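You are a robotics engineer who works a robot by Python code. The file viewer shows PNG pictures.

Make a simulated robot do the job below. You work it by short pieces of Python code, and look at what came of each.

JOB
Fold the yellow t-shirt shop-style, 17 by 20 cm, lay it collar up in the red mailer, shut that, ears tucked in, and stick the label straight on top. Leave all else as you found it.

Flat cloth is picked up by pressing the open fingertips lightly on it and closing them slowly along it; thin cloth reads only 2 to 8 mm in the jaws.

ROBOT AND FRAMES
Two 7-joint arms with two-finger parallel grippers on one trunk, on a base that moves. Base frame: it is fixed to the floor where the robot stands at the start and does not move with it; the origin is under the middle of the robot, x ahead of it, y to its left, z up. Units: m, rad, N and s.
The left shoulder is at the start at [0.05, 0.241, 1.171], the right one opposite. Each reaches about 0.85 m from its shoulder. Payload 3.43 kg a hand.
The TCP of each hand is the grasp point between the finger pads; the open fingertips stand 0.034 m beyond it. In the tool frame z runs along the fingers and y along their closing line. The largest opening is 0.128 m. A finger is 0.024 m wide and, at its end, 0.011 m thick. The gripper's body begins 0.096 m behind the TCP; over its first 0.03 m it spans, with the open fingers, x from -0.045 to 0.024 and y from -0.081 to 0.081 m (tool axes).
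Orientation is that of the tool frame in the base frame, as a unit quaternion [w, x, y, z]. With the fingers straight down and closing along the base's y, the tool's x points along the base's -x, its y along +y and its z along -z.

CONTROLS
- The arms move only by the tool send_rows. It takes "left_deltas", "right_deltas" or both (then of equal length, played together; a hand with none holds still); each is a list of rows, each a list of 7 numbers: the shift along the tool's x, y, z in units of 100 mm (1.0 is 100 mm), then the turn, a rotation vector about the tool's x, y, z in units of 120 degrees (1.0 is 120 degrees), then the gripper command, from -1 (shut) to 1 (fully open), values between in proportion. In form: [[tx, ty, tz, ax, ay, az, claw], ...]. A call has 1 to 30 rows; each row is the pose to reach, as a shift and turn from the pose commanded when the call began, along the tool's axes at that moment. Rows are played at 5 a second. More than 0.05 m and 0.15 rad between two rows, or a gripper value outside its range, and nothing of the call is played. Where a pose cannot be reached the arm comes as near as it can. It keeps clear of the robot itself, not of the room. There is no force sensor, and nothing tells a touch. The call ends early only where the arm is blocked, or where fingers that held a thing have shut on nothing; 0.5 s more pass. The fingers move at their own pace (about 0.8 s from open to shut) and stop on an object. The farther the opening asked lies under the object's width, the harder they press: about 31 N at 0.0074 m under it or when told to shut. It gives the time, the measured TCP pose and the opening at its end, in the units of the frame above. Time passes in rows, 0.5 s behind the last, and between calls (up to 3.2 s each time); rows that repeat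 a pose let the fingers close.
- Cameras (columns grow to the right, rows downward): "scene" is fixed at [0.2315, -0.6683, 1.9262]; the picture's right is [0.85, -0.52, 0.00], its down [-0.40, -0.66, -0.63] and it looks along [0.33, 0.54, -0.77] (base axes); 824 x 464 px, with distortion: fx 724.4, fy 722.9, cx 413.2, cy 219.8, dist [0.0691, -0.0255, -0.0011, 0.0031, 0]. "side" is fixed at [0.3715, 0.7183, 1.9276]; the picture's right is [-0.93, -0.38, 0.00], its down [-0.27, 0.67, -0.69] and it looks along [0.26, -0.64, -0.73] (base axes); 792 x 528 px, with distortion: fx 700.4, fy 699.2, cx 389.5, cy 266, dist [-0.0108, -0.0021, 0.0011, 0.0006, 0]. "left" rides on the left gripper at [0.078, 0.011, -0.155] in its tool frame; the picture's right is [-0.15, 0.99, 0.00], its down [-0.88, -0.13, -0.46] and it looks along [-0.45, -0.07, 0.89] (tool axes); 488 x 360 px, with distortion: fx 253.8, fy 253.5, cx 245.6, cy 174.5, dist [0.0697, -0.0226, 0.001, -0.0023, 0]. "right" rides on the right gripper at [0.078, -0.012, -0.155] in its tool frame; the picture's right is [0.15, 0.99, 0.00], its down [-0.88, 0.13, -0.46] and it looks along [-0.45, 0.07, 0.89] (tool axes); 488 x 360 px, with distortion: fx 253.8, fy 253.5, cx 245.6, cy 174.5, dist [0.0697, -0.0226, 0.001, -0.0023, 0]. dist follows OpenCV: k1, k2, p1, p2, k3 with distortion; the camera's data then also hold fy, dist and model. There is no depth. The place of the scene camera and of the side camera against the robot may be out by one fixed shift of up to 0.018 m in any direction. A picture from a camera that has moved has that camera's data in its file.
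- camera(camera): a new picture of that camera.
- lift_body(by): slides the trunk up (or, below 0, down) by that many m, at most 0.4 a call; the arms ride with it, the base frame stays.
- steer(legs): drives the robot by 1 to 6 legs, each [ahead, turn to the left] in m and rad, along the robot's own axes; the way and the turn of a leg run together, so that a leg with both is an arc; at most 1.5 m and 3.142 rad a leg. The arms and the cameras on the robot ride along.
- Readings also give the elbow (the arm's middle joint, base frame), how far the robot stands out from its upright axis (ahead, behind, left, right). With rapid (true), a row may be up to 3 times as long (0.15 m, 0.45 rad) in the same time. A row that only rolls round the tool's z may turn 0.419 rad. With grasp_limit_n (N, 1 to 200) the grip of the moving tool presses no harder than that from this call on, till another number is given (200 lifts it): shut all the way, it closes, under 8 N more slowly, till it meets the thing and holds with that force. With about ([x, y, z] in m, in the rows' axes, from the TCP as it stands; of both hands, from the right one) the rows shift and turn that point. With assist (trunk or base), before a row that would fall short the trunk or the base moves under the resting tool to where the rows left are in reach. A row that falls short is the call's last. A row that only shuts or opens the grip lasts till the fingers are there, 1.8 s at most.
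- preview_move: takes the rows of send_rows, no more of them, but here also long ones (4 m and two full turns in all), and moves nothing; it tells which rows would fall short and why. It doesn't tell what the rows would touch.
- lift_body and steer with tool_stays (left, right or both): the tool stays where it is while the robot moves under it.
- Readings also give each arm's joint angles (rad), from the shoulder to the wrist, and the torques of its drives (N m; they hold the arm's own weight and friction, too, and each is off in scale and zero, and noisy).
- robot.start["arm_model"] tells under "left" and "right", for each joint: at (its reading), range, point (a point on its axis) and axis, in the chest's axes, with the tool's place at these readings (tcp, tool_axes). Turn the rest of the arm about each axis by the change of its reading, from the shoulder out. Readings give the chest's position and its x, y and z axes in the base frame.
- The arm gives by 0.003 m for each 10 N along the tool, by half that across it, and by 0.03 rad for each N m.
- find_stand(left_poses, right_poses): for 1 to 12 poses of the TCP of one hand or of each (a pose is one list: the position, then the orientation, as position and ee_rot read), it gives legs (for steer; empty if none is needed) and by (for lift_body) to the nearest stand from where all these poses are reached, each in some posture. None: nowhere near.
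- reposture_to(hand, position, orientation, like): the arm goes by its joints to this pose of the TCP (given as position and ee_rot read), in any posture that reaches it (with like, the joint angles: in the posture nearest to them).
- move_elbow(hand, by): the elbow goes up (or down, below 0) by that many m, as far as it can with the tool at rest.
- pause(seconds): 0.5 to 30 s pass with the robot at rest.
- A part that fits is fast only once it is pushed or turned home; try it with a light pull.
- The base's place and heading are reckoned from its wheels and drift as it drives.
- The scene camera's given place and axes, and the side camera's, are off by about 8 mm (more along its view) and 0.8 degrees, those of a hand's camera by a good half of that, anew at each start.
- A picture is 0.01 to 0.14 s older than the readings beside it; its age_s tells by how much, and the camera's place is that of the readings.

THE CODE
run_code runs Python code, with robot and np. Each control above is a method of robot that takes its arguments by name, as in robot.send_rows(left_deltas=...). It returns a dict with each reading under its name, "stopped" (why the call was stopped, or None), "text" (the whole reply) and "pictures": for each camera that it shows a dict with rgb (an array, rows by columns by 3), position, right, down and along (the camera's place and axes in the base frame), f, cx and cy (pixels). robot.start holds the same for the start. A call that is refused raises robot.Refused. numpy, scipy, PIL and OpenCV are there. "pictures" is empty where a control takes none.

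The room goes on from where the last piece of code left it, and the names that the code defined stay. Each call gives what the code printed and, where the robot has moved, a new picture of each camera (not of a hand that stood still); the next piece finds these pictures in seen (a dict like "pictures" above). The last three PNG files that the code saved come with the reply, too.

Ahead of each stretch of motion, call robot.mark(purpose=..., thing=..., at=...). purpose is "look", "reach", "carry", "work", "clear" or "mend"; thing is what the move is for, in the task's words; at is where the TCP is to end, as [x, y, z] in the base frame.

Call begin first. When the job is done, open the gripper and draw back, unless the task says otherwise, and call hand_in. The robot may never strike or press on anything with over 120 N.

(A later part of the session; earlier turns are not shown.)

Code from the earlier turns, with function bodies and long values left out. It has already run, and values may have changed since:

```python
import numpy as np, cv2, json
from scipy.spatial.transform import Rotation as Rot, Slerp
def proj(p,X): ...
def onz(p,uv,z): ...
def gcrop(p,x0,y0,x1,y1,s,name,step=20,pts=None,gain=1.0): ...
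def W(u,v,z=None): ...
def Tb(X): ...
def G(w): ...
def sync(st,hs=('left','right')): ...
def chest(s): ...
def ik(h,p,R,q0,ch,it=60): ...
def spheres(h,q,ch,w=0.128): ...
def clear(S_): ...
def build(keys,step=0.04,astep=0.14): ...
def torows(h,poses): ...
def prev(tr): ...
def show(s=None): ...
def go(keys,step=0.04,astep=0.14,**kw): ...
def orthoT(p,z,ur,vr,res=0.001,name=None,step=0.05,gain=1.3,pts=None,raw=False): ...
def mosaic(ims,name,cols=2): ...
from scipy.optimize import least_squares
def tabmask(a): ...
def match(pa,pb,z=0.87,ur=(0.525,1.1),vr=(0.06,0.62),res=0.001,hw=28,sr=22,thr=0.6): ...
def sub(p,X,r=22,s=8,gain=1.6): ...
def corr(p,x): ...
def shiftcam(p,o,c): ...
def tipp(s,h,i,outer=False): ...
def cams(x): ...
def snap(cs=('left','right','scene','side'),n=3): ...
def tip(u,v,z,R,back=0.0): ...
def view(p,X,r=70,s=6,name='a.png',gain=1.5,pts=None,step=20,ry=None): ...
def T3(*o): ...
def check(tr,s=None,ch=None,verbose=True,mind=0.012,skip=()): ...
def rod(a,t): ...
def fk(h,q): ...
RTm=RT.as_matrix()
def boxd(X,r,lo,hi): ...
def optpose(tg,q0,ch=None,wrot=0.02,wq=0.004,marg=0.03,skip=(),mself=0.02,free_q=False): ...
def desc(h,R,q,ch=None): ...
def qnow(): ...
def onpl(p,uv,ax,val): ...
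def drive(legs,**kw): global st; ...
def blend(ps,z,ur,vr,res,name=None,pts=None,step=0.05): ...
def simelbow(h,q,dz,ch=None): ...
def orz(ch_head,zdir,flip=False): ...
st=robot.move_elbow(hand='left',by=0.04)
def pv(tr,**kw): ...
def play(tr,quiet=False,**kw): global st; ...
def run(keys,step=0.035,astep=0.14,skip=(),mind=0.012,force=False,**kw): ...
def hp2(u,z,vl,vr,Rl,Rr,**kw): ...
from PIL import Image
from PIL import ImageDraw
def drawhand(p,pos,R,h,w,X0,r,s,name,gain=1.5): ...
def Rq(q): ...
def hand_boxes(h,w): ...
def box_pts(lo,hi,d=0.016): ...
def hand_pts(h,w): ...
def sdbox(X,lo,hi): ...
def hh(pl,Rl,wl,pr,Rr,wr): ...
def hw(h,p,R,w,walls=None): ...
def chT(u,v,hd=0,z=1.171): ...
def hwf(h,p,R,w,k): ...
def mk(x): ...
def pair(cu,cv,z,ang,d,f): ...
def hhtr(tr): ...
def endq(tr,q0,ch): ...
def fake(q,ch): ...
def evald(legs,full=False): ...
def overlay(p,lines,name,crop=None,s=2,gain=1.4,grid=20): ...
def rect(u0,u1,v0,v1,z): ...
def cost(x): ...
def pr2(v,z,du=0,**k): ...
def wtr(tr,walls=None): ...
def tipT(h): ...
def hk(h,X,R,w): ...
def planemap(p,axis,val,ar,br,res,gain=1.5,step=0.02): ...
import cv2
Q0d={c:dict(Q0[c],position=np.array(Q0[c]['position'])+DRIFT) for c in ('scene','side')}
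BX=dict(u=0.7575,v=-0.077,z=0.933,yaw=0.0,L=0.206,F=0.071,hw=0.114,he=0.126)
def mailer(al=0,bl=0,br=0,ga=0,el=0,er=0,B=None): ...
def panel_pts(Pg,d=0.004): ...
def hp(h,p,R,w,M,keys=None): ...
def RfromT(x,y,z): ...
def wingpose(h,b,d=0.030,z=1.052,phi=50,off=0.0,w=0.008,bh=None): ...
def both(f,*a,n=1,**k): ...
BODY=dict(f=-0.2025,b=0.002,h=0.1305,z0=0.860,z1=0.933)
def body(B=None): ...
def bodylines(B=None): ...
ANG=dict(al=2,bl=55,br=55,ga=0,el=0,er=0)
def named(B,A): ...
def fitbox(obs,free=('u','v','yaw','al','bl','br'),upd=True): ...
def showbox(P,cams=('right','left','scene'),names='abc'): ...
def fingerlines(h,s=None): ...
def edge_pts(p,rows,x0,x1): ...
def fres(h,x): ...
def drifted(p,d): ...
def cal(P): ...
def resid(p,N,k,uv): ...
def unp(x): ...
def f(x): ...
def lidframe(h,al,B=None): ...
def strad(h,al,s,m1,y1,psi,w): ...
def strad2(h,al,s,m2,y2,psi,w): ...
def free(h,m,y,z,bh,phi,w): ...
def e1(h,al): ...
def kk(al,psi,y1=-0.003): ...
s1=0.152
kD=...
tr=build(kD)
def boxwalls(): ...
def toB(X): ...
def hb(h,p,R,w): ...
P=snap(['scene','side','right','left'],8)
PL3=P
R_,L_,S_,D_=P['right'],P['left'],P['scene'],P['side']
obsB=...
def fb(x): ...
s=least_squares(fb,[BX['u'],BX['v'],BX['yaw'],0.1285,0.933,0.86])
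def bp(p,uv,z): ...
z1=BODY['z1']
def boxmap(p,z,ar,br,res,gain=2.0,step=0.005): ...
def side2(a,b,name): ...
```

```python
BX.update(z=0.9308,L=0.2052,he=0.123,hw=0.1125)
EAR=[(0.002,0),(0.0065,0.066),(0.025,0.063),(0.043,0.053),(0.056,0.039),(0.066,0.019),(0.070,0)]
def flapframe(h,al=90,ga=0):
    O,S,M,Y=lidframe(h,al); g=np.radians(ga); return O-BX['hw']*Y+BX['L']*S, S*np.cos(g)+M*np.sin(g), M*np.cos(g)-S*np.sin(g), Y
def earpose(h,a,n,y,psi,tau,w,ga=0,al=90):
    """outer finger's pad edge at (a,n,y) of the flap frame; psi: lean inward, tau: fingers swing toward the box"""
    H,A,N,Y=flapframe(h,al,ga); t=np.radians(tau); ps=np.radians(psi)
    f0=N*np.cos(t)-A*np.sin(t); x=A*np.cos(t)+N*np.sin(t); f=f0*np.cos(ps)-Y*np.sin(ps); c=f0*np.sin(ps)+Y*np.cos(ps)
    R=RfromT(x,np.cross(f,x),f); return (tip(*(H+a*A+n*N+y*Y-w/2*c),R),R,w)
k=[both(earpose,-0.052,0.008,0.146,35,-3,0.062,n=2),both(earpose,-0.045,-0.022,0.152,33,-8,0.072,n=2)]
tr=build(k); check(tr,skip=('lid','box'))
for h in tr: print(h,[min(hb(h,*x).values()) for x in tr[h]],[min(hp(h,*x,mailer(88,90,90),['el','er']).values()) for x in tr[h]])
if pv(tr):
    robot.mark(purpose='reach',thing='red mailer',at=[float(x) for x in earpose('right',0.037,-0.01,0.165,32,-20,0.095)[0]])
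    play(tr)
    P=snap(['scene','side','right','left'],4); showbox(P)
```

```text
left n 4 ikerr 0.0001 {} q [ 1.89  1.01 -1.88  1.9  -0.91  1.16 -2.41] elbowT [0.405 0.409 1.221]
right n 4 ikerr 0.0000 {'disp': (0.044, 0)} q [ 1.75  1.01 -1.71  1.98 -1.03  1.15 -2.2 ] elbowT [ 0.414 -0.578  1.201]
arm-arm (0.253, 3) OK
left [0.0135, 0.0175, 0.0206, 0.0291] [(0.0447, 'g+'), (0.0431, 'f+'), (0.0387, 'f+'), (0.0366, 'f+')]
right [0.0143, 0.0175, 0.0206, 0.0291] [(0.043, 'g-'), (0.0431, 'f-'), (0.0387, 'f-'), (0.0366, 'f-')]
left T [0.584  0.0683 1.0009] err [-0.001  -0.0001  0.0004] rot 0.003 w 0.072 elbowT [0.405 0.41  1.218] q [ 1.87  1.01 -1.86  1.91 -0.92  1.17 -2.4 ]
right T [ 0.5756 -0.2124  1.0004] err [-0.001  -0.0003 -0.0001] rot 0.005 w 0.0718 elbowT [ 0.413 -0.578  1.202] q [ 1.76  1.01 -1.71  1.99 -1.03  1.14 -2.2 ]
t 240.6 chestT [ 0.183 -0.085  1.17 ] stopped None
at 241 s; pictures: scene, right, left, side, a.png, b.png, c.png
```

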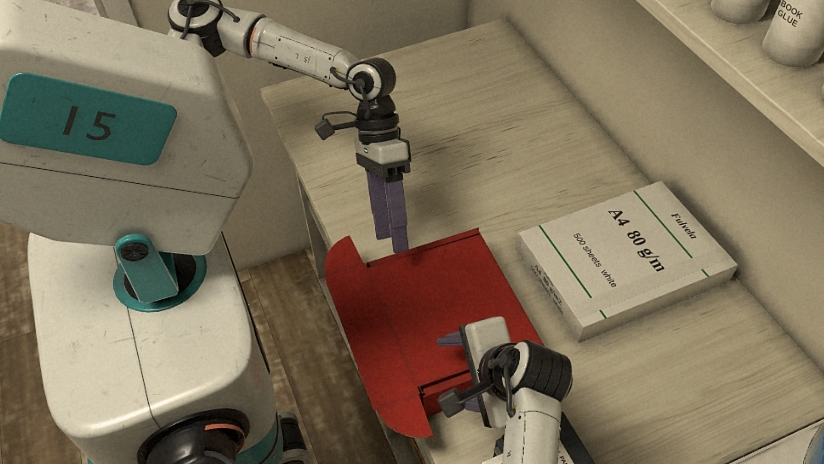

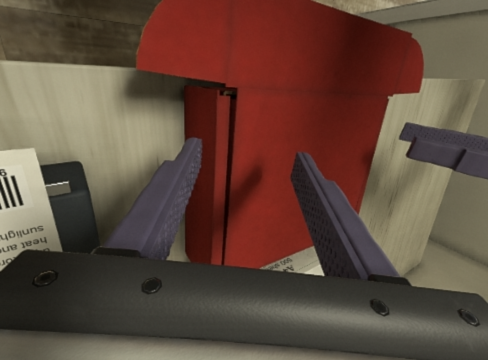

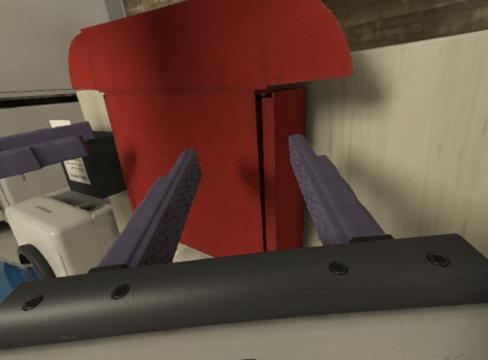

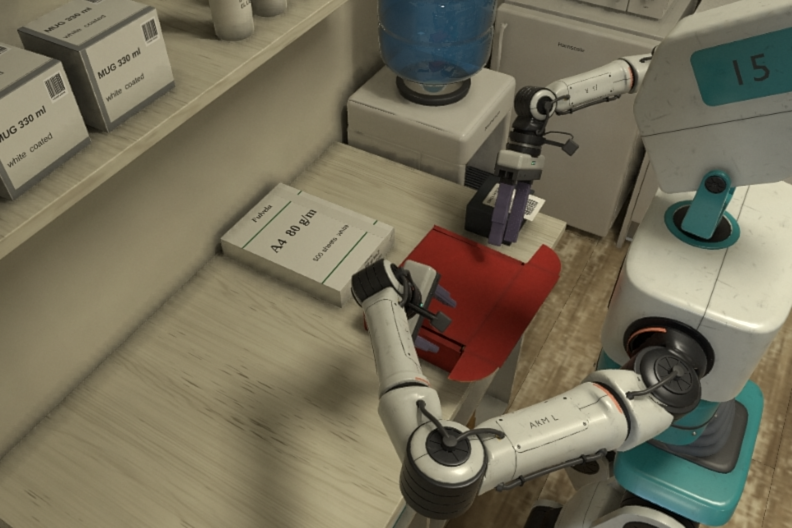

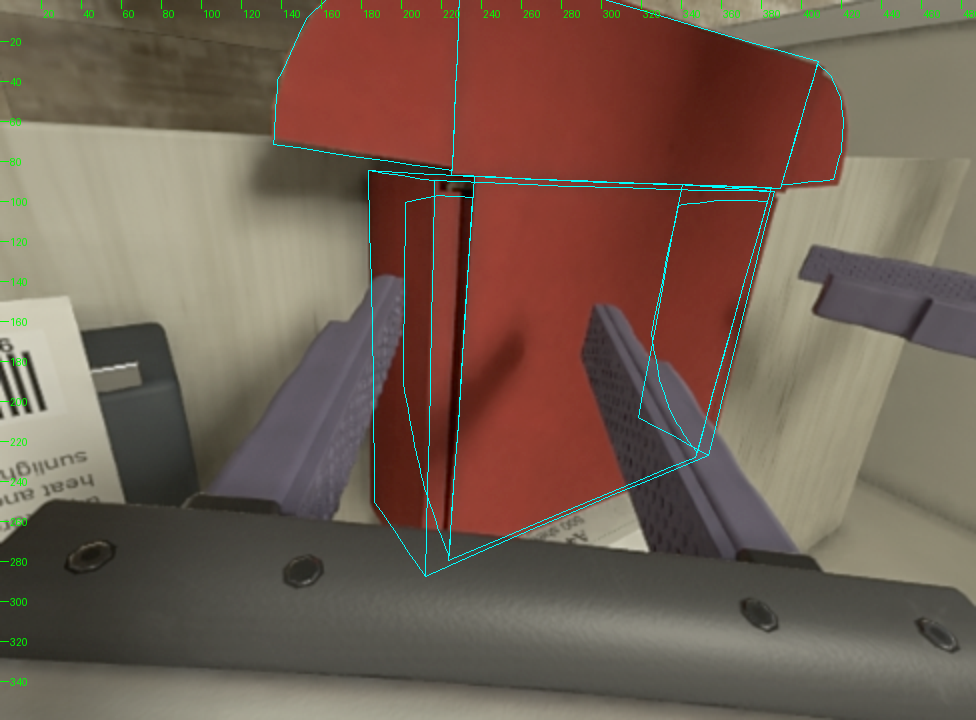

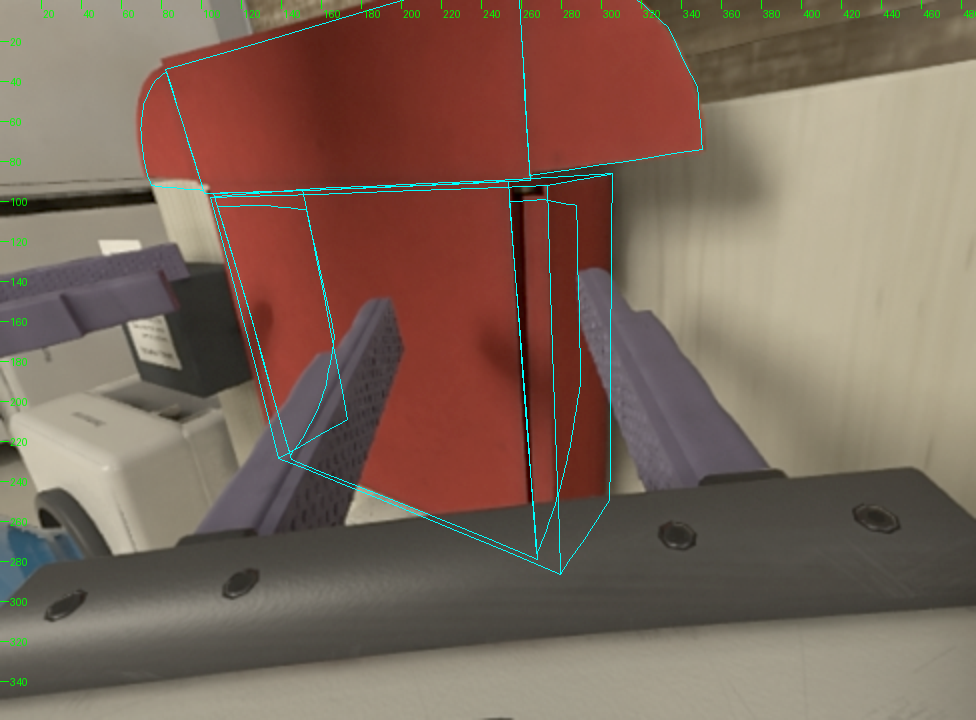

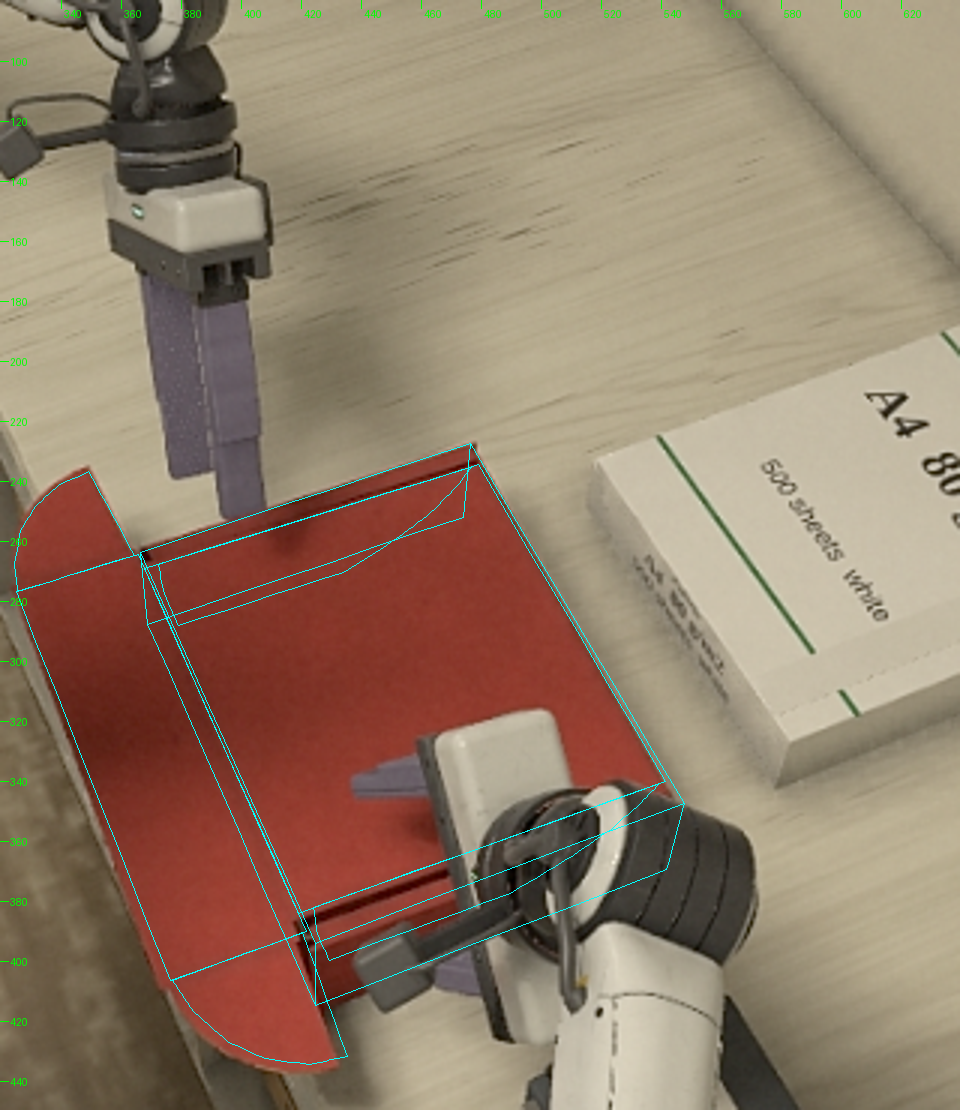

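```python
P=snap(['scene','side','right','left'],8); PL4=P
from scipy.ndimage import map_coordinates, gaussian_filter
def chan(p,kind):
    a=p['rgb'].astype(float)
    return a[...,1]+a[...,2] if kind=='gb' else a[...,0] if kind=='r' else a.sum(2)
def edgeobs(p,A,B_,t0,t1,kind='gb',n=12,r=4,minc=4):
    """sub-pixel edge points near the picture of the segment A-B (T frame)"""
    g=chan(p,kind); o=[]; H,Wd=g.shape
    for t in np.linspace(t0,t1,n):
        u=proj(p,W(*(A+(B_-A)*t))); d=proj(p,W(*(A+(B_-A)*(t+.01))))-u; d/=np.linalg.norm(d); nn=np.array([-d[1],d[0]])
        if not(6<u[0]<Wd-6 and 6<u[1]<H-6): continue
        S=np.arange(-r,r+.01,.25); pr=np.mean([map_coordinates(g,(u+k*d+S[:,None]*nn).T[::-1],order=3,mode='nearest') for k in (-1,0,1)],0)
        gr=np.abs(np.gradient(pr))*4; i=gr.argmax()
        if gr[i]<minc or i<2 or i>len(S)-3: continue
        lo,hi=max(0,i-4),i+5; w=np.maximum(gr[lo:hi]-gr[i]*.5,0); o.append(u+nn*(w@S[lo:hi]/w.sum()))
    return o
N=named(BX,ANG); EO=[]
def add(c,PP,a,b,t0,t1,kind='gb',n=6,r=4):
    for uv in edgeobs(PP[c],N[a],N[b],t0,t1,kind,n,r): EO.append((c,PP[c],(a,b),uv))
add('right',PL4,'FRb','BRb',0.03,0.24); add('right',PL4,'FRb','BRb',0.78,0.9,n=3); add('right',PL4,'FRt','BRt',0.03,0.6,'r',10,3)
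add('left',PL4,'FLb','BLb',0.03,0.2); add('left',PL4,'FLb','BLb',0.6,0.88); add('left',PL4,'FLt','BLt',0.03,0.55,'r',10,3)
add('right',PL3,'FRb','BRb',0.03,0.28); add('right',PL3,'FRt','BRt',0.03,0.55,'r',10,3); add('left',PL3,'FLb','BLb',0.03,0.28); add('left',PL3,'FLt','BLt',0.03,0.5,'r',10,3)
add('scene',PL4,'FLt','BLt',0.45,0.95); add('scene',PL4,'FRb','BRb',0.03,0.1,n=3); add('scene',PL3,'FRb','BRb',0.8,0.95,n=3); add('scene',PL4,'BLt','BRt',0.1,0.9,n=8)
add('side',PL4,'FRt','BRt',0.4,0.95,n=4); add('side',PL4,'BLt','BRt',0.3,0.9,n=6)
for c,PP,k,uv in (('right',PL3,'FRt',(249.6,88.5)),('left',PL3,'FLt',(241,87.3))): EO+= [(c,PP[c],k,uv)]*3
def adj(c,p,x):
    if c in('left','right'):
        o=x[8:11] if c=='left' else x[11:14]; return dict(p,position=p['position']+W(*o))
    return dict(p,position=p['position']+W(x[6],x[7],0))
def fb(x):
    B=dict(BX,u=x[0],v=x[1],yaw=x[2]); BODY.update(h=x[3],z1=x[4],z0=x[5]); N=body(B)
    return np.r_[np.concatenate([np.array(resid(adj(c,p,x),N,k,uv))/(0.4 if c in('left','right') else 1.0) for c,p,k,uv in EO]),(x[5]-0.860)/0.0005,x[6:8]/0.002,x[8:]/0.001]
s=least_squares(fb,np.r_[BX['u'],BX['v'],BX['yaw'],0.1278,0.9322,0.86,np.zeros(8)],loss='soft_l1'); print(s.x.round(4)); r=fb(s.x); i=0; D={}
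for c,p,k,uv in EO:
    n=2 if isinstance(k,str) else 1; D.setdefault((c,id(p)%1000,k),[]).extend(r[i:i+n].round(1).tolist()); i+=n
for k,v in D.items(): print(k,v)
xfit=s.x.copy()
```

```text
[ 0.7333 -0.0794 -0.0449  0.1296  0.9328  0.8598  0.001  -0.0001  0.0011
  0.0012 -0.0002 -0.0031 -0.0011 -0.0011]
('right', 632, ('FRb', 'BRb')) [-0.1, 0.2, 0.1, 0.3, 0.4, 0.4, 0.0, 0.0, -0.1]
('right', 632, ('FRt', 'BRt')) [0.3, 0.1, 0.1, -0.3, -0.3, -0.1, -0.1, 0.1, 0.9]
('left', 56, ('FLb', 'BLb')) [0.1, -0.8, -0.9, 0.3, 0.1, 0.3, 6.9, -5.5, -0.8, -0.8, 0.9]
('left', 56, ('FLt', 'BLt')) [-0.0, 0.4, 0.6, 0.0, 0.4, 0.6, 1.2, -5.3, 2.4, 1.6]
('right', 752, ('FRb', 'BRb')) [-0.5, -0.1, -0.5, -0.9, -0.3, -0.6]
('right', 752, ('FRt', 'BRt')) [0.2, -0.4, -0.2, -0.7, -0.5, -0.1, -1.1, -0.2]
('left', 448, ('FLb', 'BLb')) [-0.3, -0.4, -0.6, 0.2, -0.6, 3.7]
('left', 448, ('FLt', 'BLt')) [-0.5, -0.3, -0.5, 0.1, -0.1, 0.1, 1.2, 0.7, 0.4, 0.7]
('scene', 192, ('FLt', 'BLt')) [-0.2, -0.1, -0.4, -0.2, 0.1, -0.2]
('scene', 192, ('FRb', 'BRb')) [2.7, 2.3, 1.9]
('scene', 880, ('FRb', 'BRb')) [-1.0]
('scene', 192, ('BLt', 'BRt')) [-0.4, -0.4, -0.3, -0.2, -0.1, -0.1, -0.0, -0.1]
('side', 16, ('FRt', 'BRt')) [-0.3, -1.0, -0.6]
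('side', 16, ('BLt', 'BRt')) [0.4, 0.5, 0.7, 0.5]
('right', 752, 'FRt') [1.7, -0.0, 1.7, -0.0, 1.7, -0.0]
('left', 448, 'FLt') [-1.4, 0.2, -1.4, 0.2, -1.4, 0.2]
at 241 s; pictures: none, as the robot has not moved
```

```python
BX.update(u=xfit[0],v=xfit[1],yaw=xfit[2],z=xfit[4]-0.0015,he=xfit[3]-0.0048,hw=xfit[3]-0.0153); fb(xfit)
OFF={'left':xfit[8:11].copy(),'right':xfit[11:14].copy(),'scene':np.array([xfit[6],xfit[7],0]),'side':np.array([xfit[6],xfit[7],0])}
def snapo(n=6):
    P=snap(['scene','side','right','left'],n); return {c:dict(p,position=p['position']+W(*OFF[c])) for c,p in P.items()}
def ep(h,*a,dy=0,**k):
    p,R,w=earpose(h,*a,**k); return (p-W(*OFF[h]),R,w)
def boxwalls():
    H=BODY['h']; return {'lw':((-0.2025,H-0.013,0.86),(0.002,H,0.933)),'rw':((-0.2025,-H,0.86),(0.002,-H+0.013,0.933)),'fw':((-0.2025,-H,0.86),(-0.2,H,0.930)),'tab':((-0.23,-1,0.5),(1,1,0.86))}
A1,R1,TAU,PSI,WO=0.036,0.043,-22,33,0.100
def fold(h,e,al=89.5):
    e=np.radians(e); return ep(h,A1,R1*np.sin(e)-0.0015*np.cos(e),BX['he']+R1*np.cos(e)+0.0015*np.sin(e),PSI,TAU,WO,al=al)
k=[both(ep,0.01,-0.028,BX['he']+0.038,33,-17,0.09),both(ep,A1,-0.020,BX['he']+0.042,PSI,TAU,WO)]+[both(fold,e) for e in (-10,5,20,35,48,60,70,78)]
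tr=build(k); check(tr,skip=('lid','box','table')); print(hhtr(tr))
for h in tr: print(h,[min(hb(h,*x).values()) for x in tr[h]],[min(hp(h,*x,mailer(88,90,90),['el','er']).values())[0] for x in tr[h][:5]],hp(h,*fold(h,90),mailer(89.5,90,90,0,90,90),['lid','flap','el','er']))
if pv(tr):
    robot.mark(purpose='work',thing='red mailer',at=[float(x) for x in fold('right',90)[0]])
    play(tr)
    P=snapo(); ANG.update(al=89.5,el=78,er=78); showbox(P)
```

```text
left n 11 ikerr 0.0002 {} q [ 1.75  0.96 -1.94  1.98 -0.87  1.12 -2.32] elbowT [0.423 0.4   1.198]
right n 11 ikerr 0.0002 {'disp': (0.024, 10)} q [ 1.64  0.95 -1.79  2.05 -0.98  1.06 -2.1 ] elbowT [ 0.43  -0.567  1.178]
arm-arm (0.193, 10) OK
(np.float64(0.082), 10)
left [0.0342, 0.0394, 0.048, 0.0462, 0.0467, 0.0369, 0.0271, 0.0201, 0.0152, 0.0125, 0.0111] [0.0147, 0.0108, 0.0015, -0.0053, -0.0069] {'lid': (0.0049, 'f-'), 'flap': (0.0019, 'f-'), 'el': (-0.0012, 'f+'), 'er': (0.1556, 'f-')}
right [0.0339, 0.0399, 0.046, 0.044, 0.0444, 0.0371, 0.0271, 0.0197, 0.0143, 0.0111, 0.0094] [0.0176, 0.0128, 0.0018, -0.0044, -0.0068] {'lid': (0.0029, 'f+'), 'flap': (0.0032, 'f+'), 'el': (0.1556, 'f+'), 'er': (-0.0012, 'f-')}
left T [0.5165 0.0416 0.9436] err [-0.0007  0.0006  0.0002] rot 0.005 w 0.1 elbowT [0.424 0.399 1.199] q [ 1.76  0.96 -1.95  1.98 -0.86  1.12 -2.32]
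right T [ 0.5104 -0.1809  0.9445] err [-0.0009 -0.0008  0.0002] rot 0.005 w 0.0996 elbowT [ 0.43  -0.568  1.179] q [ 1.64  0.96 -1.79  2.06 -0.99  1.06 -2.09]
t 243.1 chestT [ 0.184 -0.085  1.17 ] stopped None
at 243 s; pictures: scene, right, left, side, a.png, b.png, c.png
```

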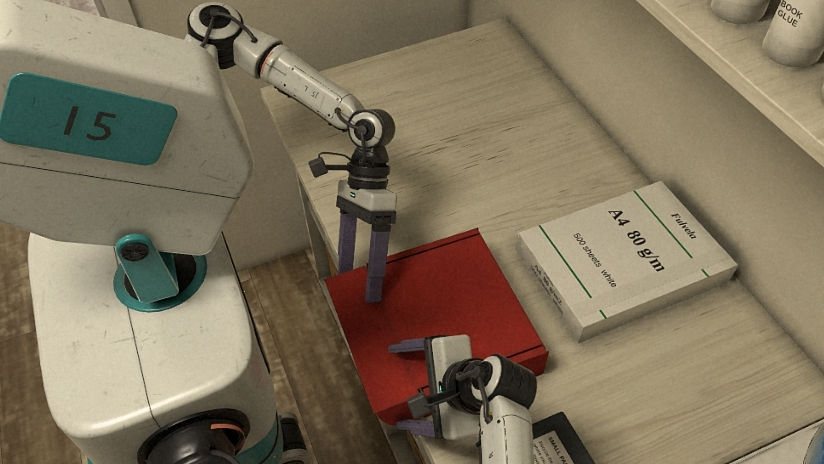

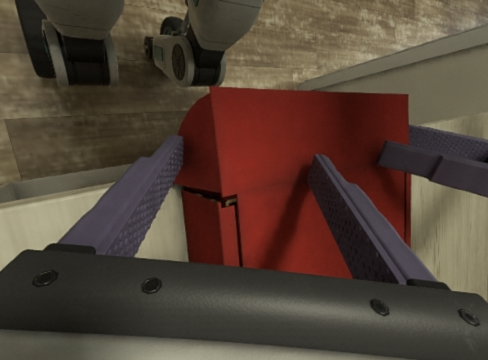

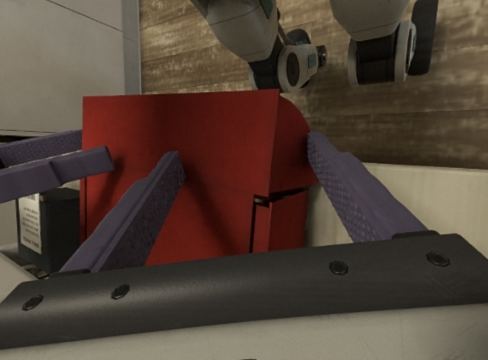

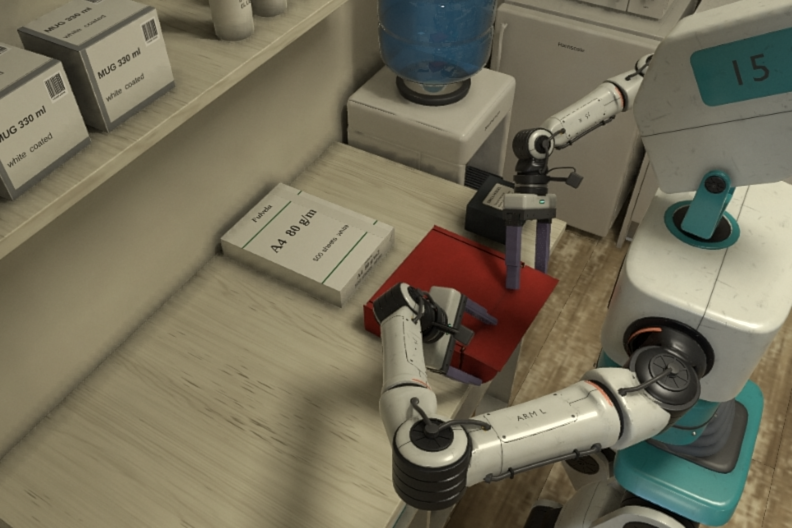

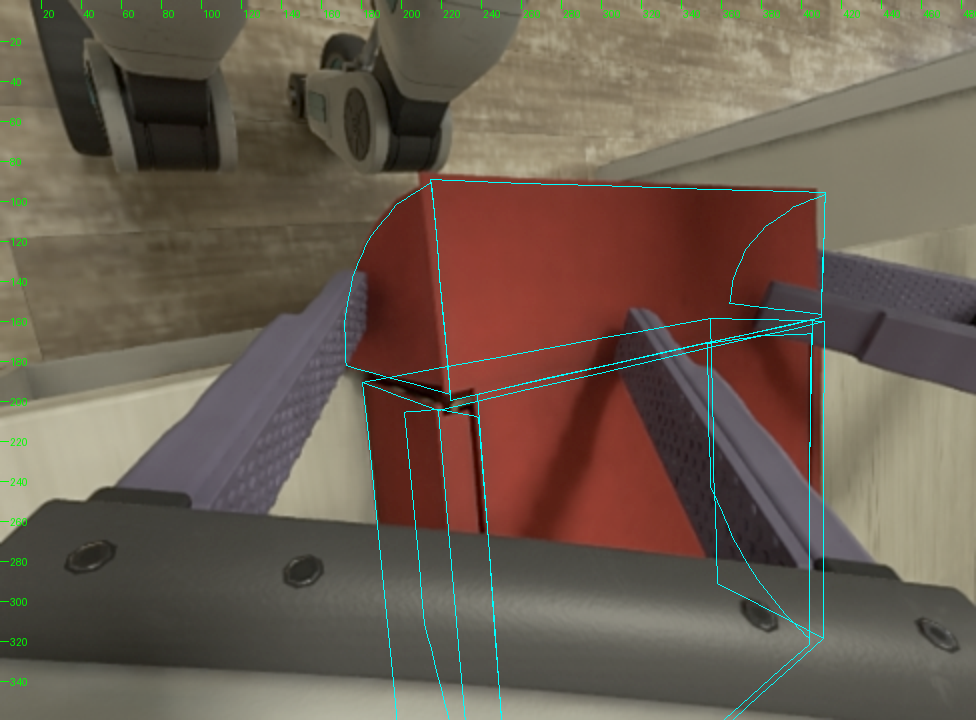

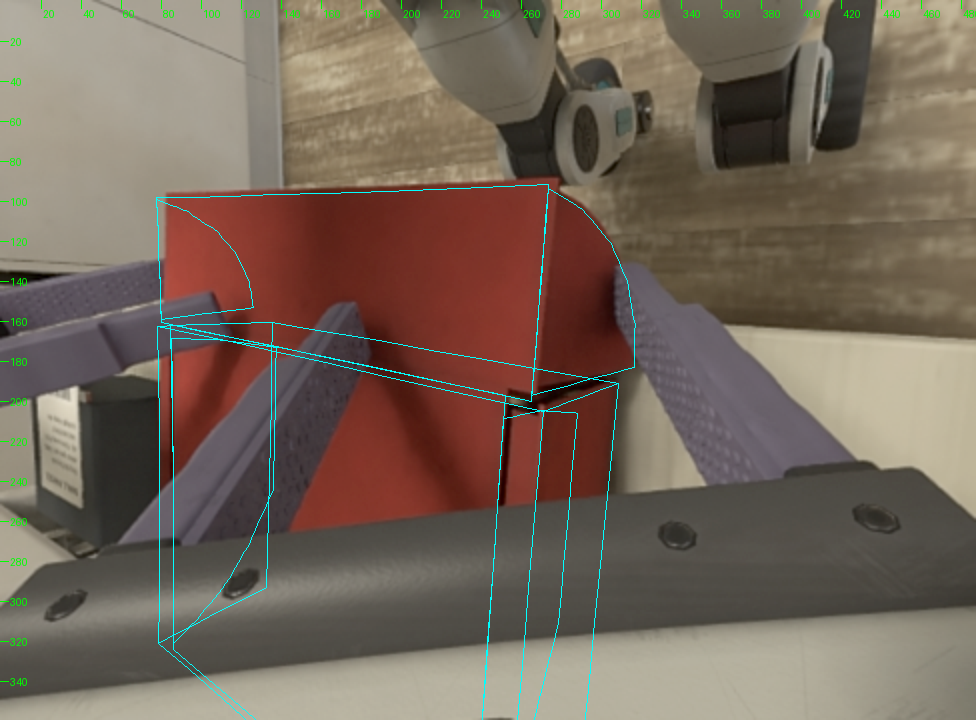

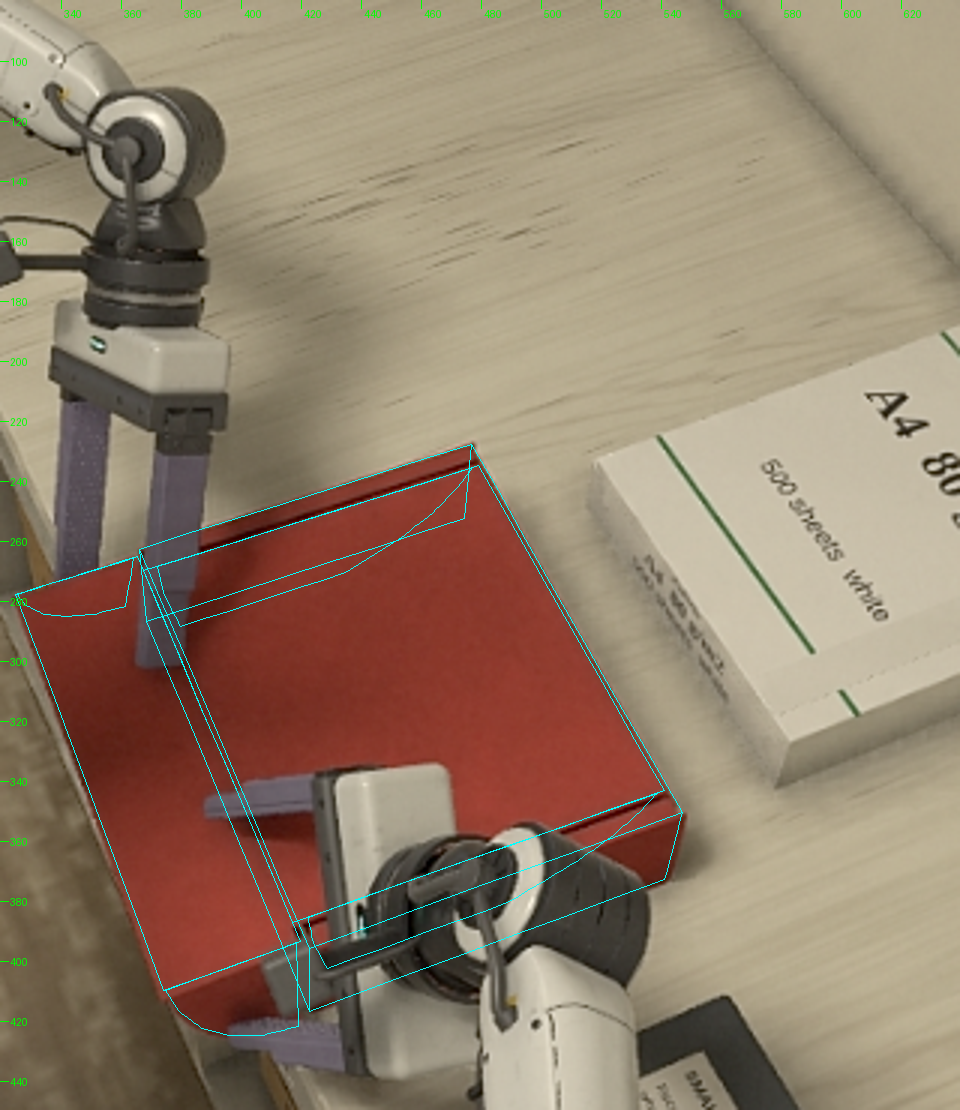

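```python
PE1=P
def fromB(X):
    c,s_=np.cos(BX['yaw']),np.sin(BX['yaw']); return np.array(X,float)@np.array([[c,s_,0],[-s_,c,0],[0,0,1]])+[BX['u'],BX['v'],0]
def earlines(h,e,ga=0,al=90,t=0.0015):
    H,A,N,Y=flapframe(h,al,ga); e=np.radians(e); d=Y*np.cos(e)+N*np.sin(e); o=Y*np.sin(e)-N*np.cos(e)
    return [[H+BX['he']*Y+a*A+n*d+t*o for a,n in EAR],[H+(BX['he']+.0015)*Y-t*N+a*A for a in (0,0.071)]]
def walllines(h):
    sg=1 if h=='left' else -1; Hh=BODY['h']; f=BODY['f']; z0,z1=BODY['z0'],BODY['z1']
    return [fromB([(f+.06,sg*Hh,z0),(f,sg*Hh,z0),(f,sg*Hh,z1),(f+.06,sg*Hh,z1)])]
def zoomear(P,e=(90,90),ga=0,al=90,raw=False):
    for h,n,cr,ee in (('right','a',(150,120,260,230),e[1]),('left','b',(230,120,340,230),e[0])):
        overlay(P[h],[] if raw else earlines(h,ee,ga,al)+walllines(h),n+'.png',cr,9,gain=2.2,grid=10)
zoomear(P,(78,78),raw=True)
```

```text
at 243 s; pictures: a.png, b.png
```

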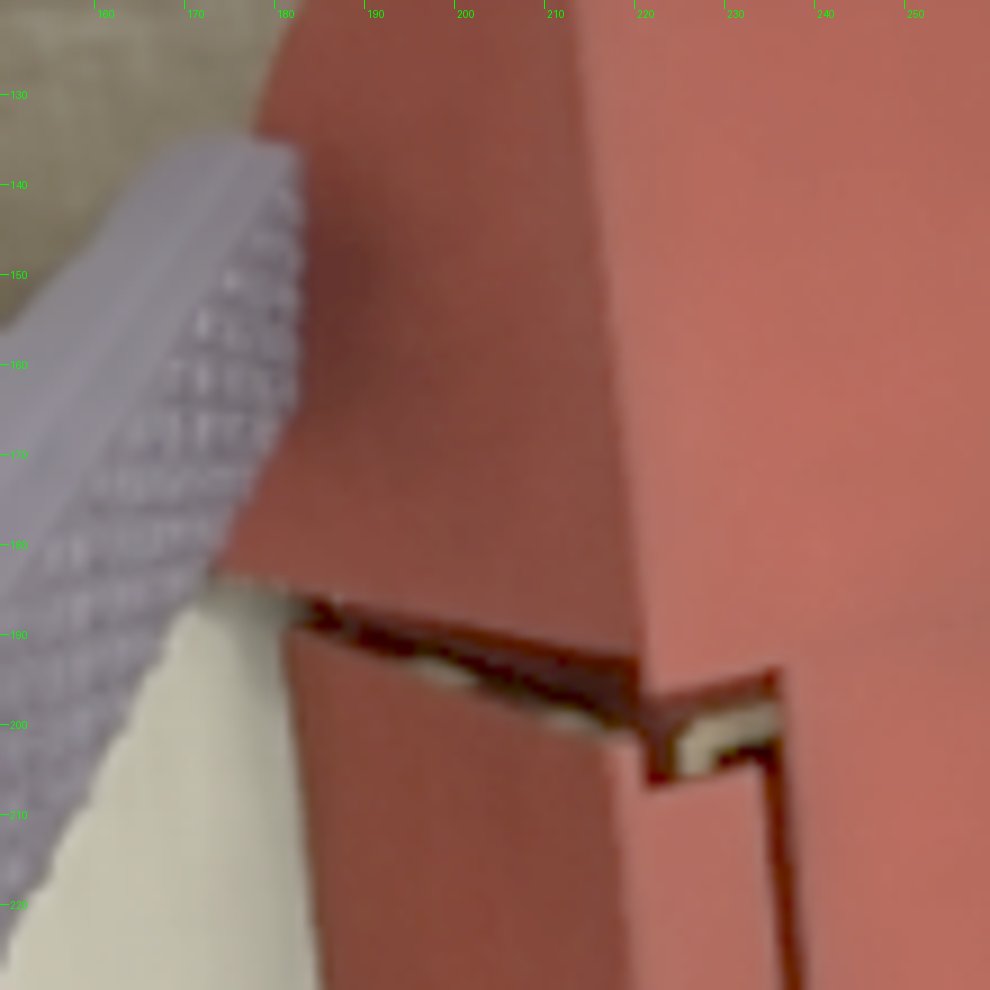

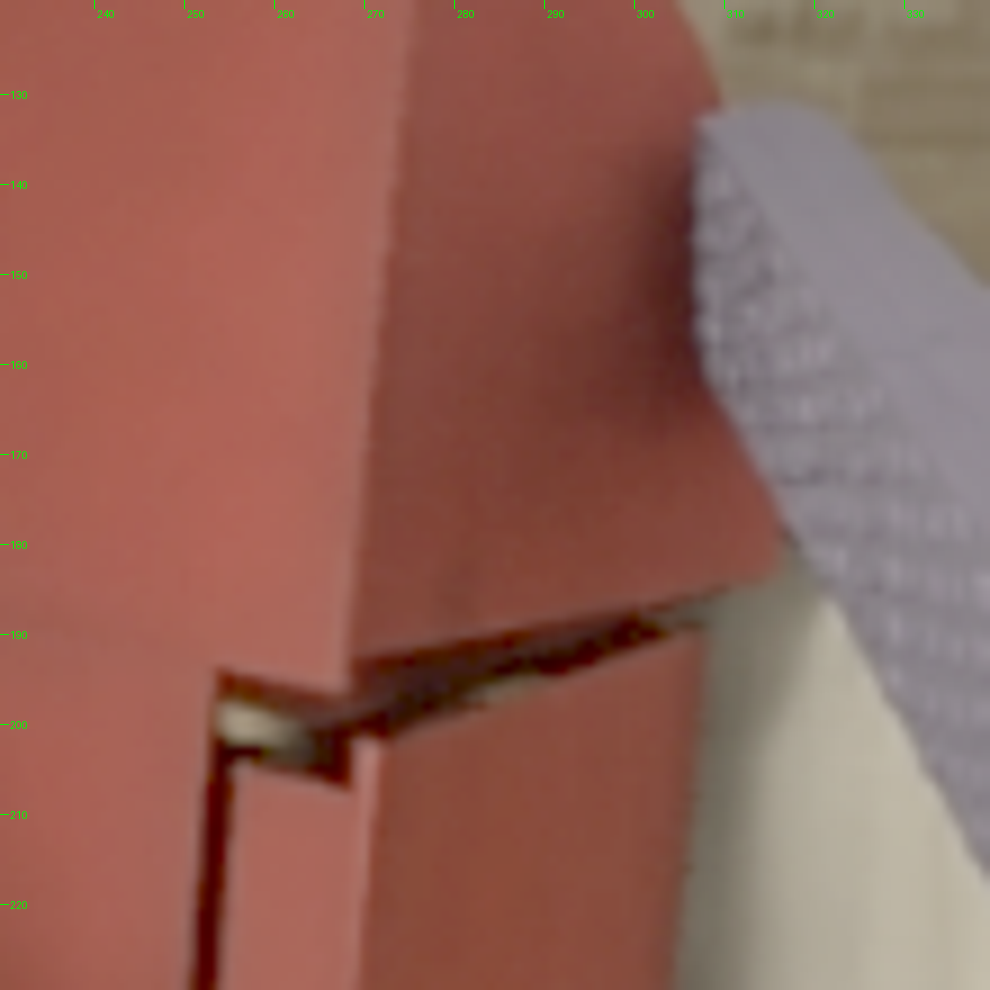

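```python
EAR[1]=(0.0065,0.0665)
def localfit(P,h,tipuv=None,e0=85,ga0=0,al0=89.6,verbose=True,corner=None,notch=None):
    p=P[h]; sg=1 if h=='left' else -1; K='L' if h=='left' else 'R'; N=body()
    ob=[('wb',uv) for uv in edgeobs(p,N['F'+K+'b'],N['B'+K+'b'],0.015,0.38,'gb',14,4)]+[('wt',uv) for uv in edgeobs(p,N['F'+K+'t'],N['B'+K+'t'],0.015,0.19,'r',12,3)]
    def geo(x):
        H,A,Nn,Y=flapframe(h,x[4],x[5]); e=np.radians(x[6]); d=Y*np.cos(e)+Nn*np.sin(e); o=Y*np.sin(e)-Nn*np.cos(e); c=H+(BX['he']+.0015)*Y-.0015*Nn
        return {'wb':(N['F'+K+'b'],N['B'+K+'b']),'wt':(N['F'+K+'t'],N['B'+K+'t']),'fs':(c,c+0.071*A),'ff':(c+0.0715*A,c+0.0715*A-0.12*Y),'tip':H+BX['he']*Y+EAR[1][0]*A+EAR[1][1]*d+.0015*o,'ct':N['F'+K+'t'],'notch':c}
    x0=np.array([0,0,0,0,al0,ga0,e0],float); G=geo(x0)
    ob+=[('fs',uv) for uv in edgeobs(p,*G['fs'],0.08,0.92,'r',12,5)]
    if tipuv is not None: ob+=[('tip',tipuv)]*2
    if corner is not None: ob+=[('ct',corner)]*2
    if notch is not None: ob+=[('notch',notch)]*2
    c0=W(*N['F'+K+'t'])
    def cam(x):
        Rz=Rot.from_euler('z',x[3]); q=dict(p,position=c0+Rz.apply(p['position']-c0)+W(x[0],x[1],x[2]))
        for k in ('right','down','along'): q[k]=Rz.apply(p[k])
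        return q
    def f(x):
        G=geo(x); q=cam(x); r=[]
        for k,uv in ob: r+=resid(q,{'a':G[k][0],'b':G[k][1]},('a','b'),uv) if isinstance(G[k],tuple) else resid(q,{'a':G[k]},'a',uv)
        return np.r_[np.array(r)/0.25,x[0]/.003,x[1]/.003,x[2]/.0005,x[3]/.01,(x[4]-al0)/1,(x[5]-ga0)/5,(x[6]-e0)/50]
    s=least_squares(f,x0,loss='soft_l1',x_scale=[.001,.001,.001,.01,1,1,1]); G=geo(s.x); T=toB(G['tip'])
    Rz=Rot.from_euler('z',s.x[3]); pos=np.array(st[h+'_position']);R=Rq(st[h+'_ee_rot']); E=pos+R.apply([0,sg*st[h+'_grip_width']/2,.034])+W(*OFF[h]); E=toB(Tb(c0+Rz.apply(E-c0)+W(*s.x[:3])))
    if verbose: print(h,'shift mm',(s.x[:3]*1000).round(1),'dyaw %.4f al %.2f ga %.1f e %.1f'%tuple(s.x[3:]),'| tip inside wall face %.2f mm, before wall %.1f mm, z %.4f'%((BODY['h']-sg*T[1])*1000,(BODY['f']-T[0])*1000,T[2]),'| E1 inside %.2f z %.4f'%((BODY['h']-sg*E[1])*1000,E[2]),'rms',np.sqrt(np.mean(s.fun[:-7]**2)).round(2),len(ob))
    return s.x,cam(s.x)
xl,cl=localfit(P,'left',(316,183.5),78,corner=(271.6,201.5),notch=(268,196.6))
xr,cr=localfit(P,'right',(172.5,183),78,corner=(217.3,202),notch=(221.3,197))
overlay(cr,earlines('right',xr[6],xr[5],xr[4])+walllines('right'),'a.png',(150,70,260,240),6,gain=2.2,grid=10); overlay(cl,earlines('left',xl[6],xl[5],xl[4])+walllines('left'),'b.png',(230,70,340,240),6,gain=2.2,grid=10)
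```

```text
left shift mm [2.6 0.1 0.1] dyaw -0.0021 al 90.00 ga 2.5 e 80.4 | tip inside wall face -7.80 mm, before wall 6.3 mm, z 0.8658 | E1 inside -6.67 z 0.8922 rms 2.89 37
right shift mm [ 1.8 -0.2  1.2] dyaw -0.0033 al 89.83 ga 2.0 e 80.1 | tip inside wall face -8.11 mm, before wall 7.1 mm, z 0.8665 | E1 inside -6.49 z 0.8934 rms 0.63 42
at 243 s; pictures: a.png, b.png
```

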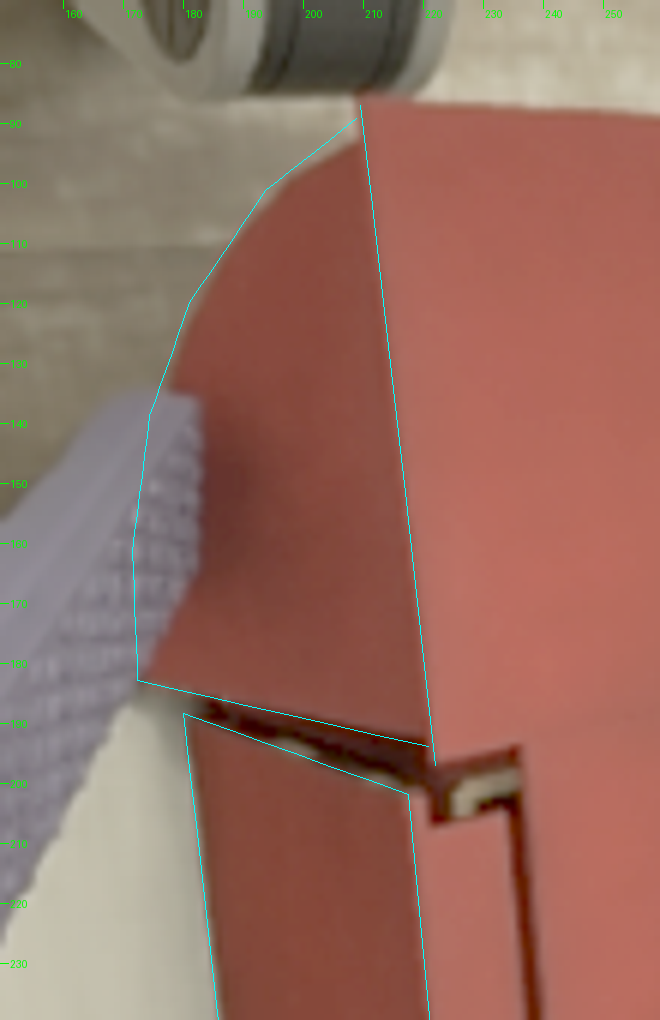

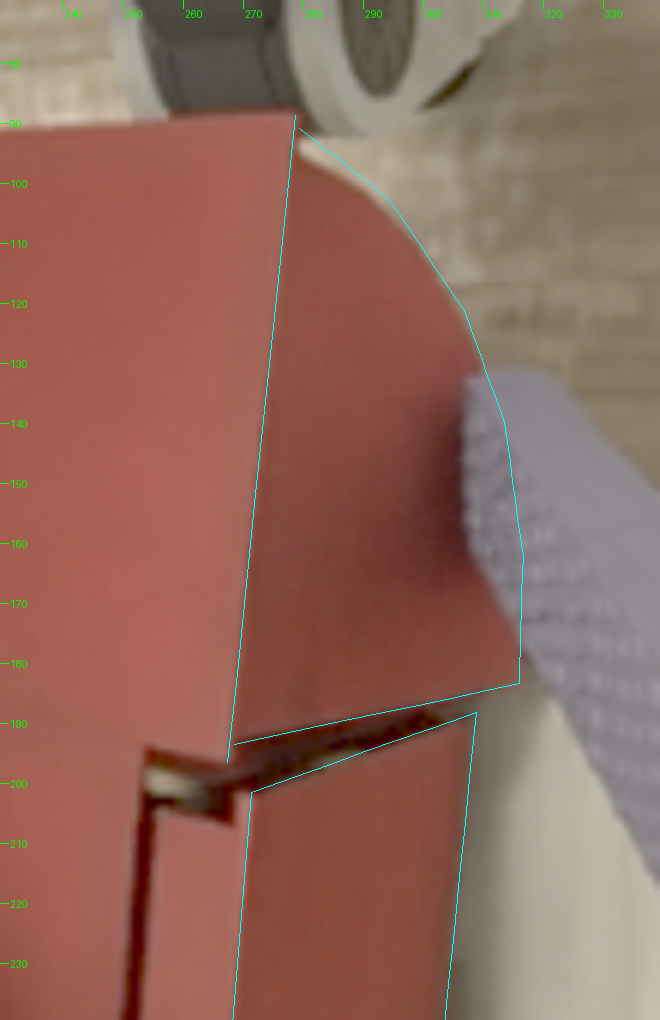

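```python
BX['u']-=0.0022
OFF['left']+=[0.0004,0.0001,0.0001]; OFF['right']+=[-0.0004,-0.0002,0.0012]
P=snapo(10); PE1=P
def fl(h): return [np.array(l)+OFF[h] for l in fingerlines(h)]
overlay(P['scene'],earlines('right',80.2,2.3)+walllines('right')+fl('right'),'a.png',(360,380,450,450),11,gain=2.2,grid=10)
overlay(P['side'],earlines('left',80.2,2.3)+walllines('left')+fl('left'),'b.png',(430,335,510,400),12,gain=2.2,grid=10)
overlay(P['left'],earlines('left',80.2,2.3)+walllines('left')+fl('left'),'c.png',(260,110,350,210),10,gain=2.2,grid=10)
```

```text
at 243 s; pictures: a.png, b.png, c.png
```

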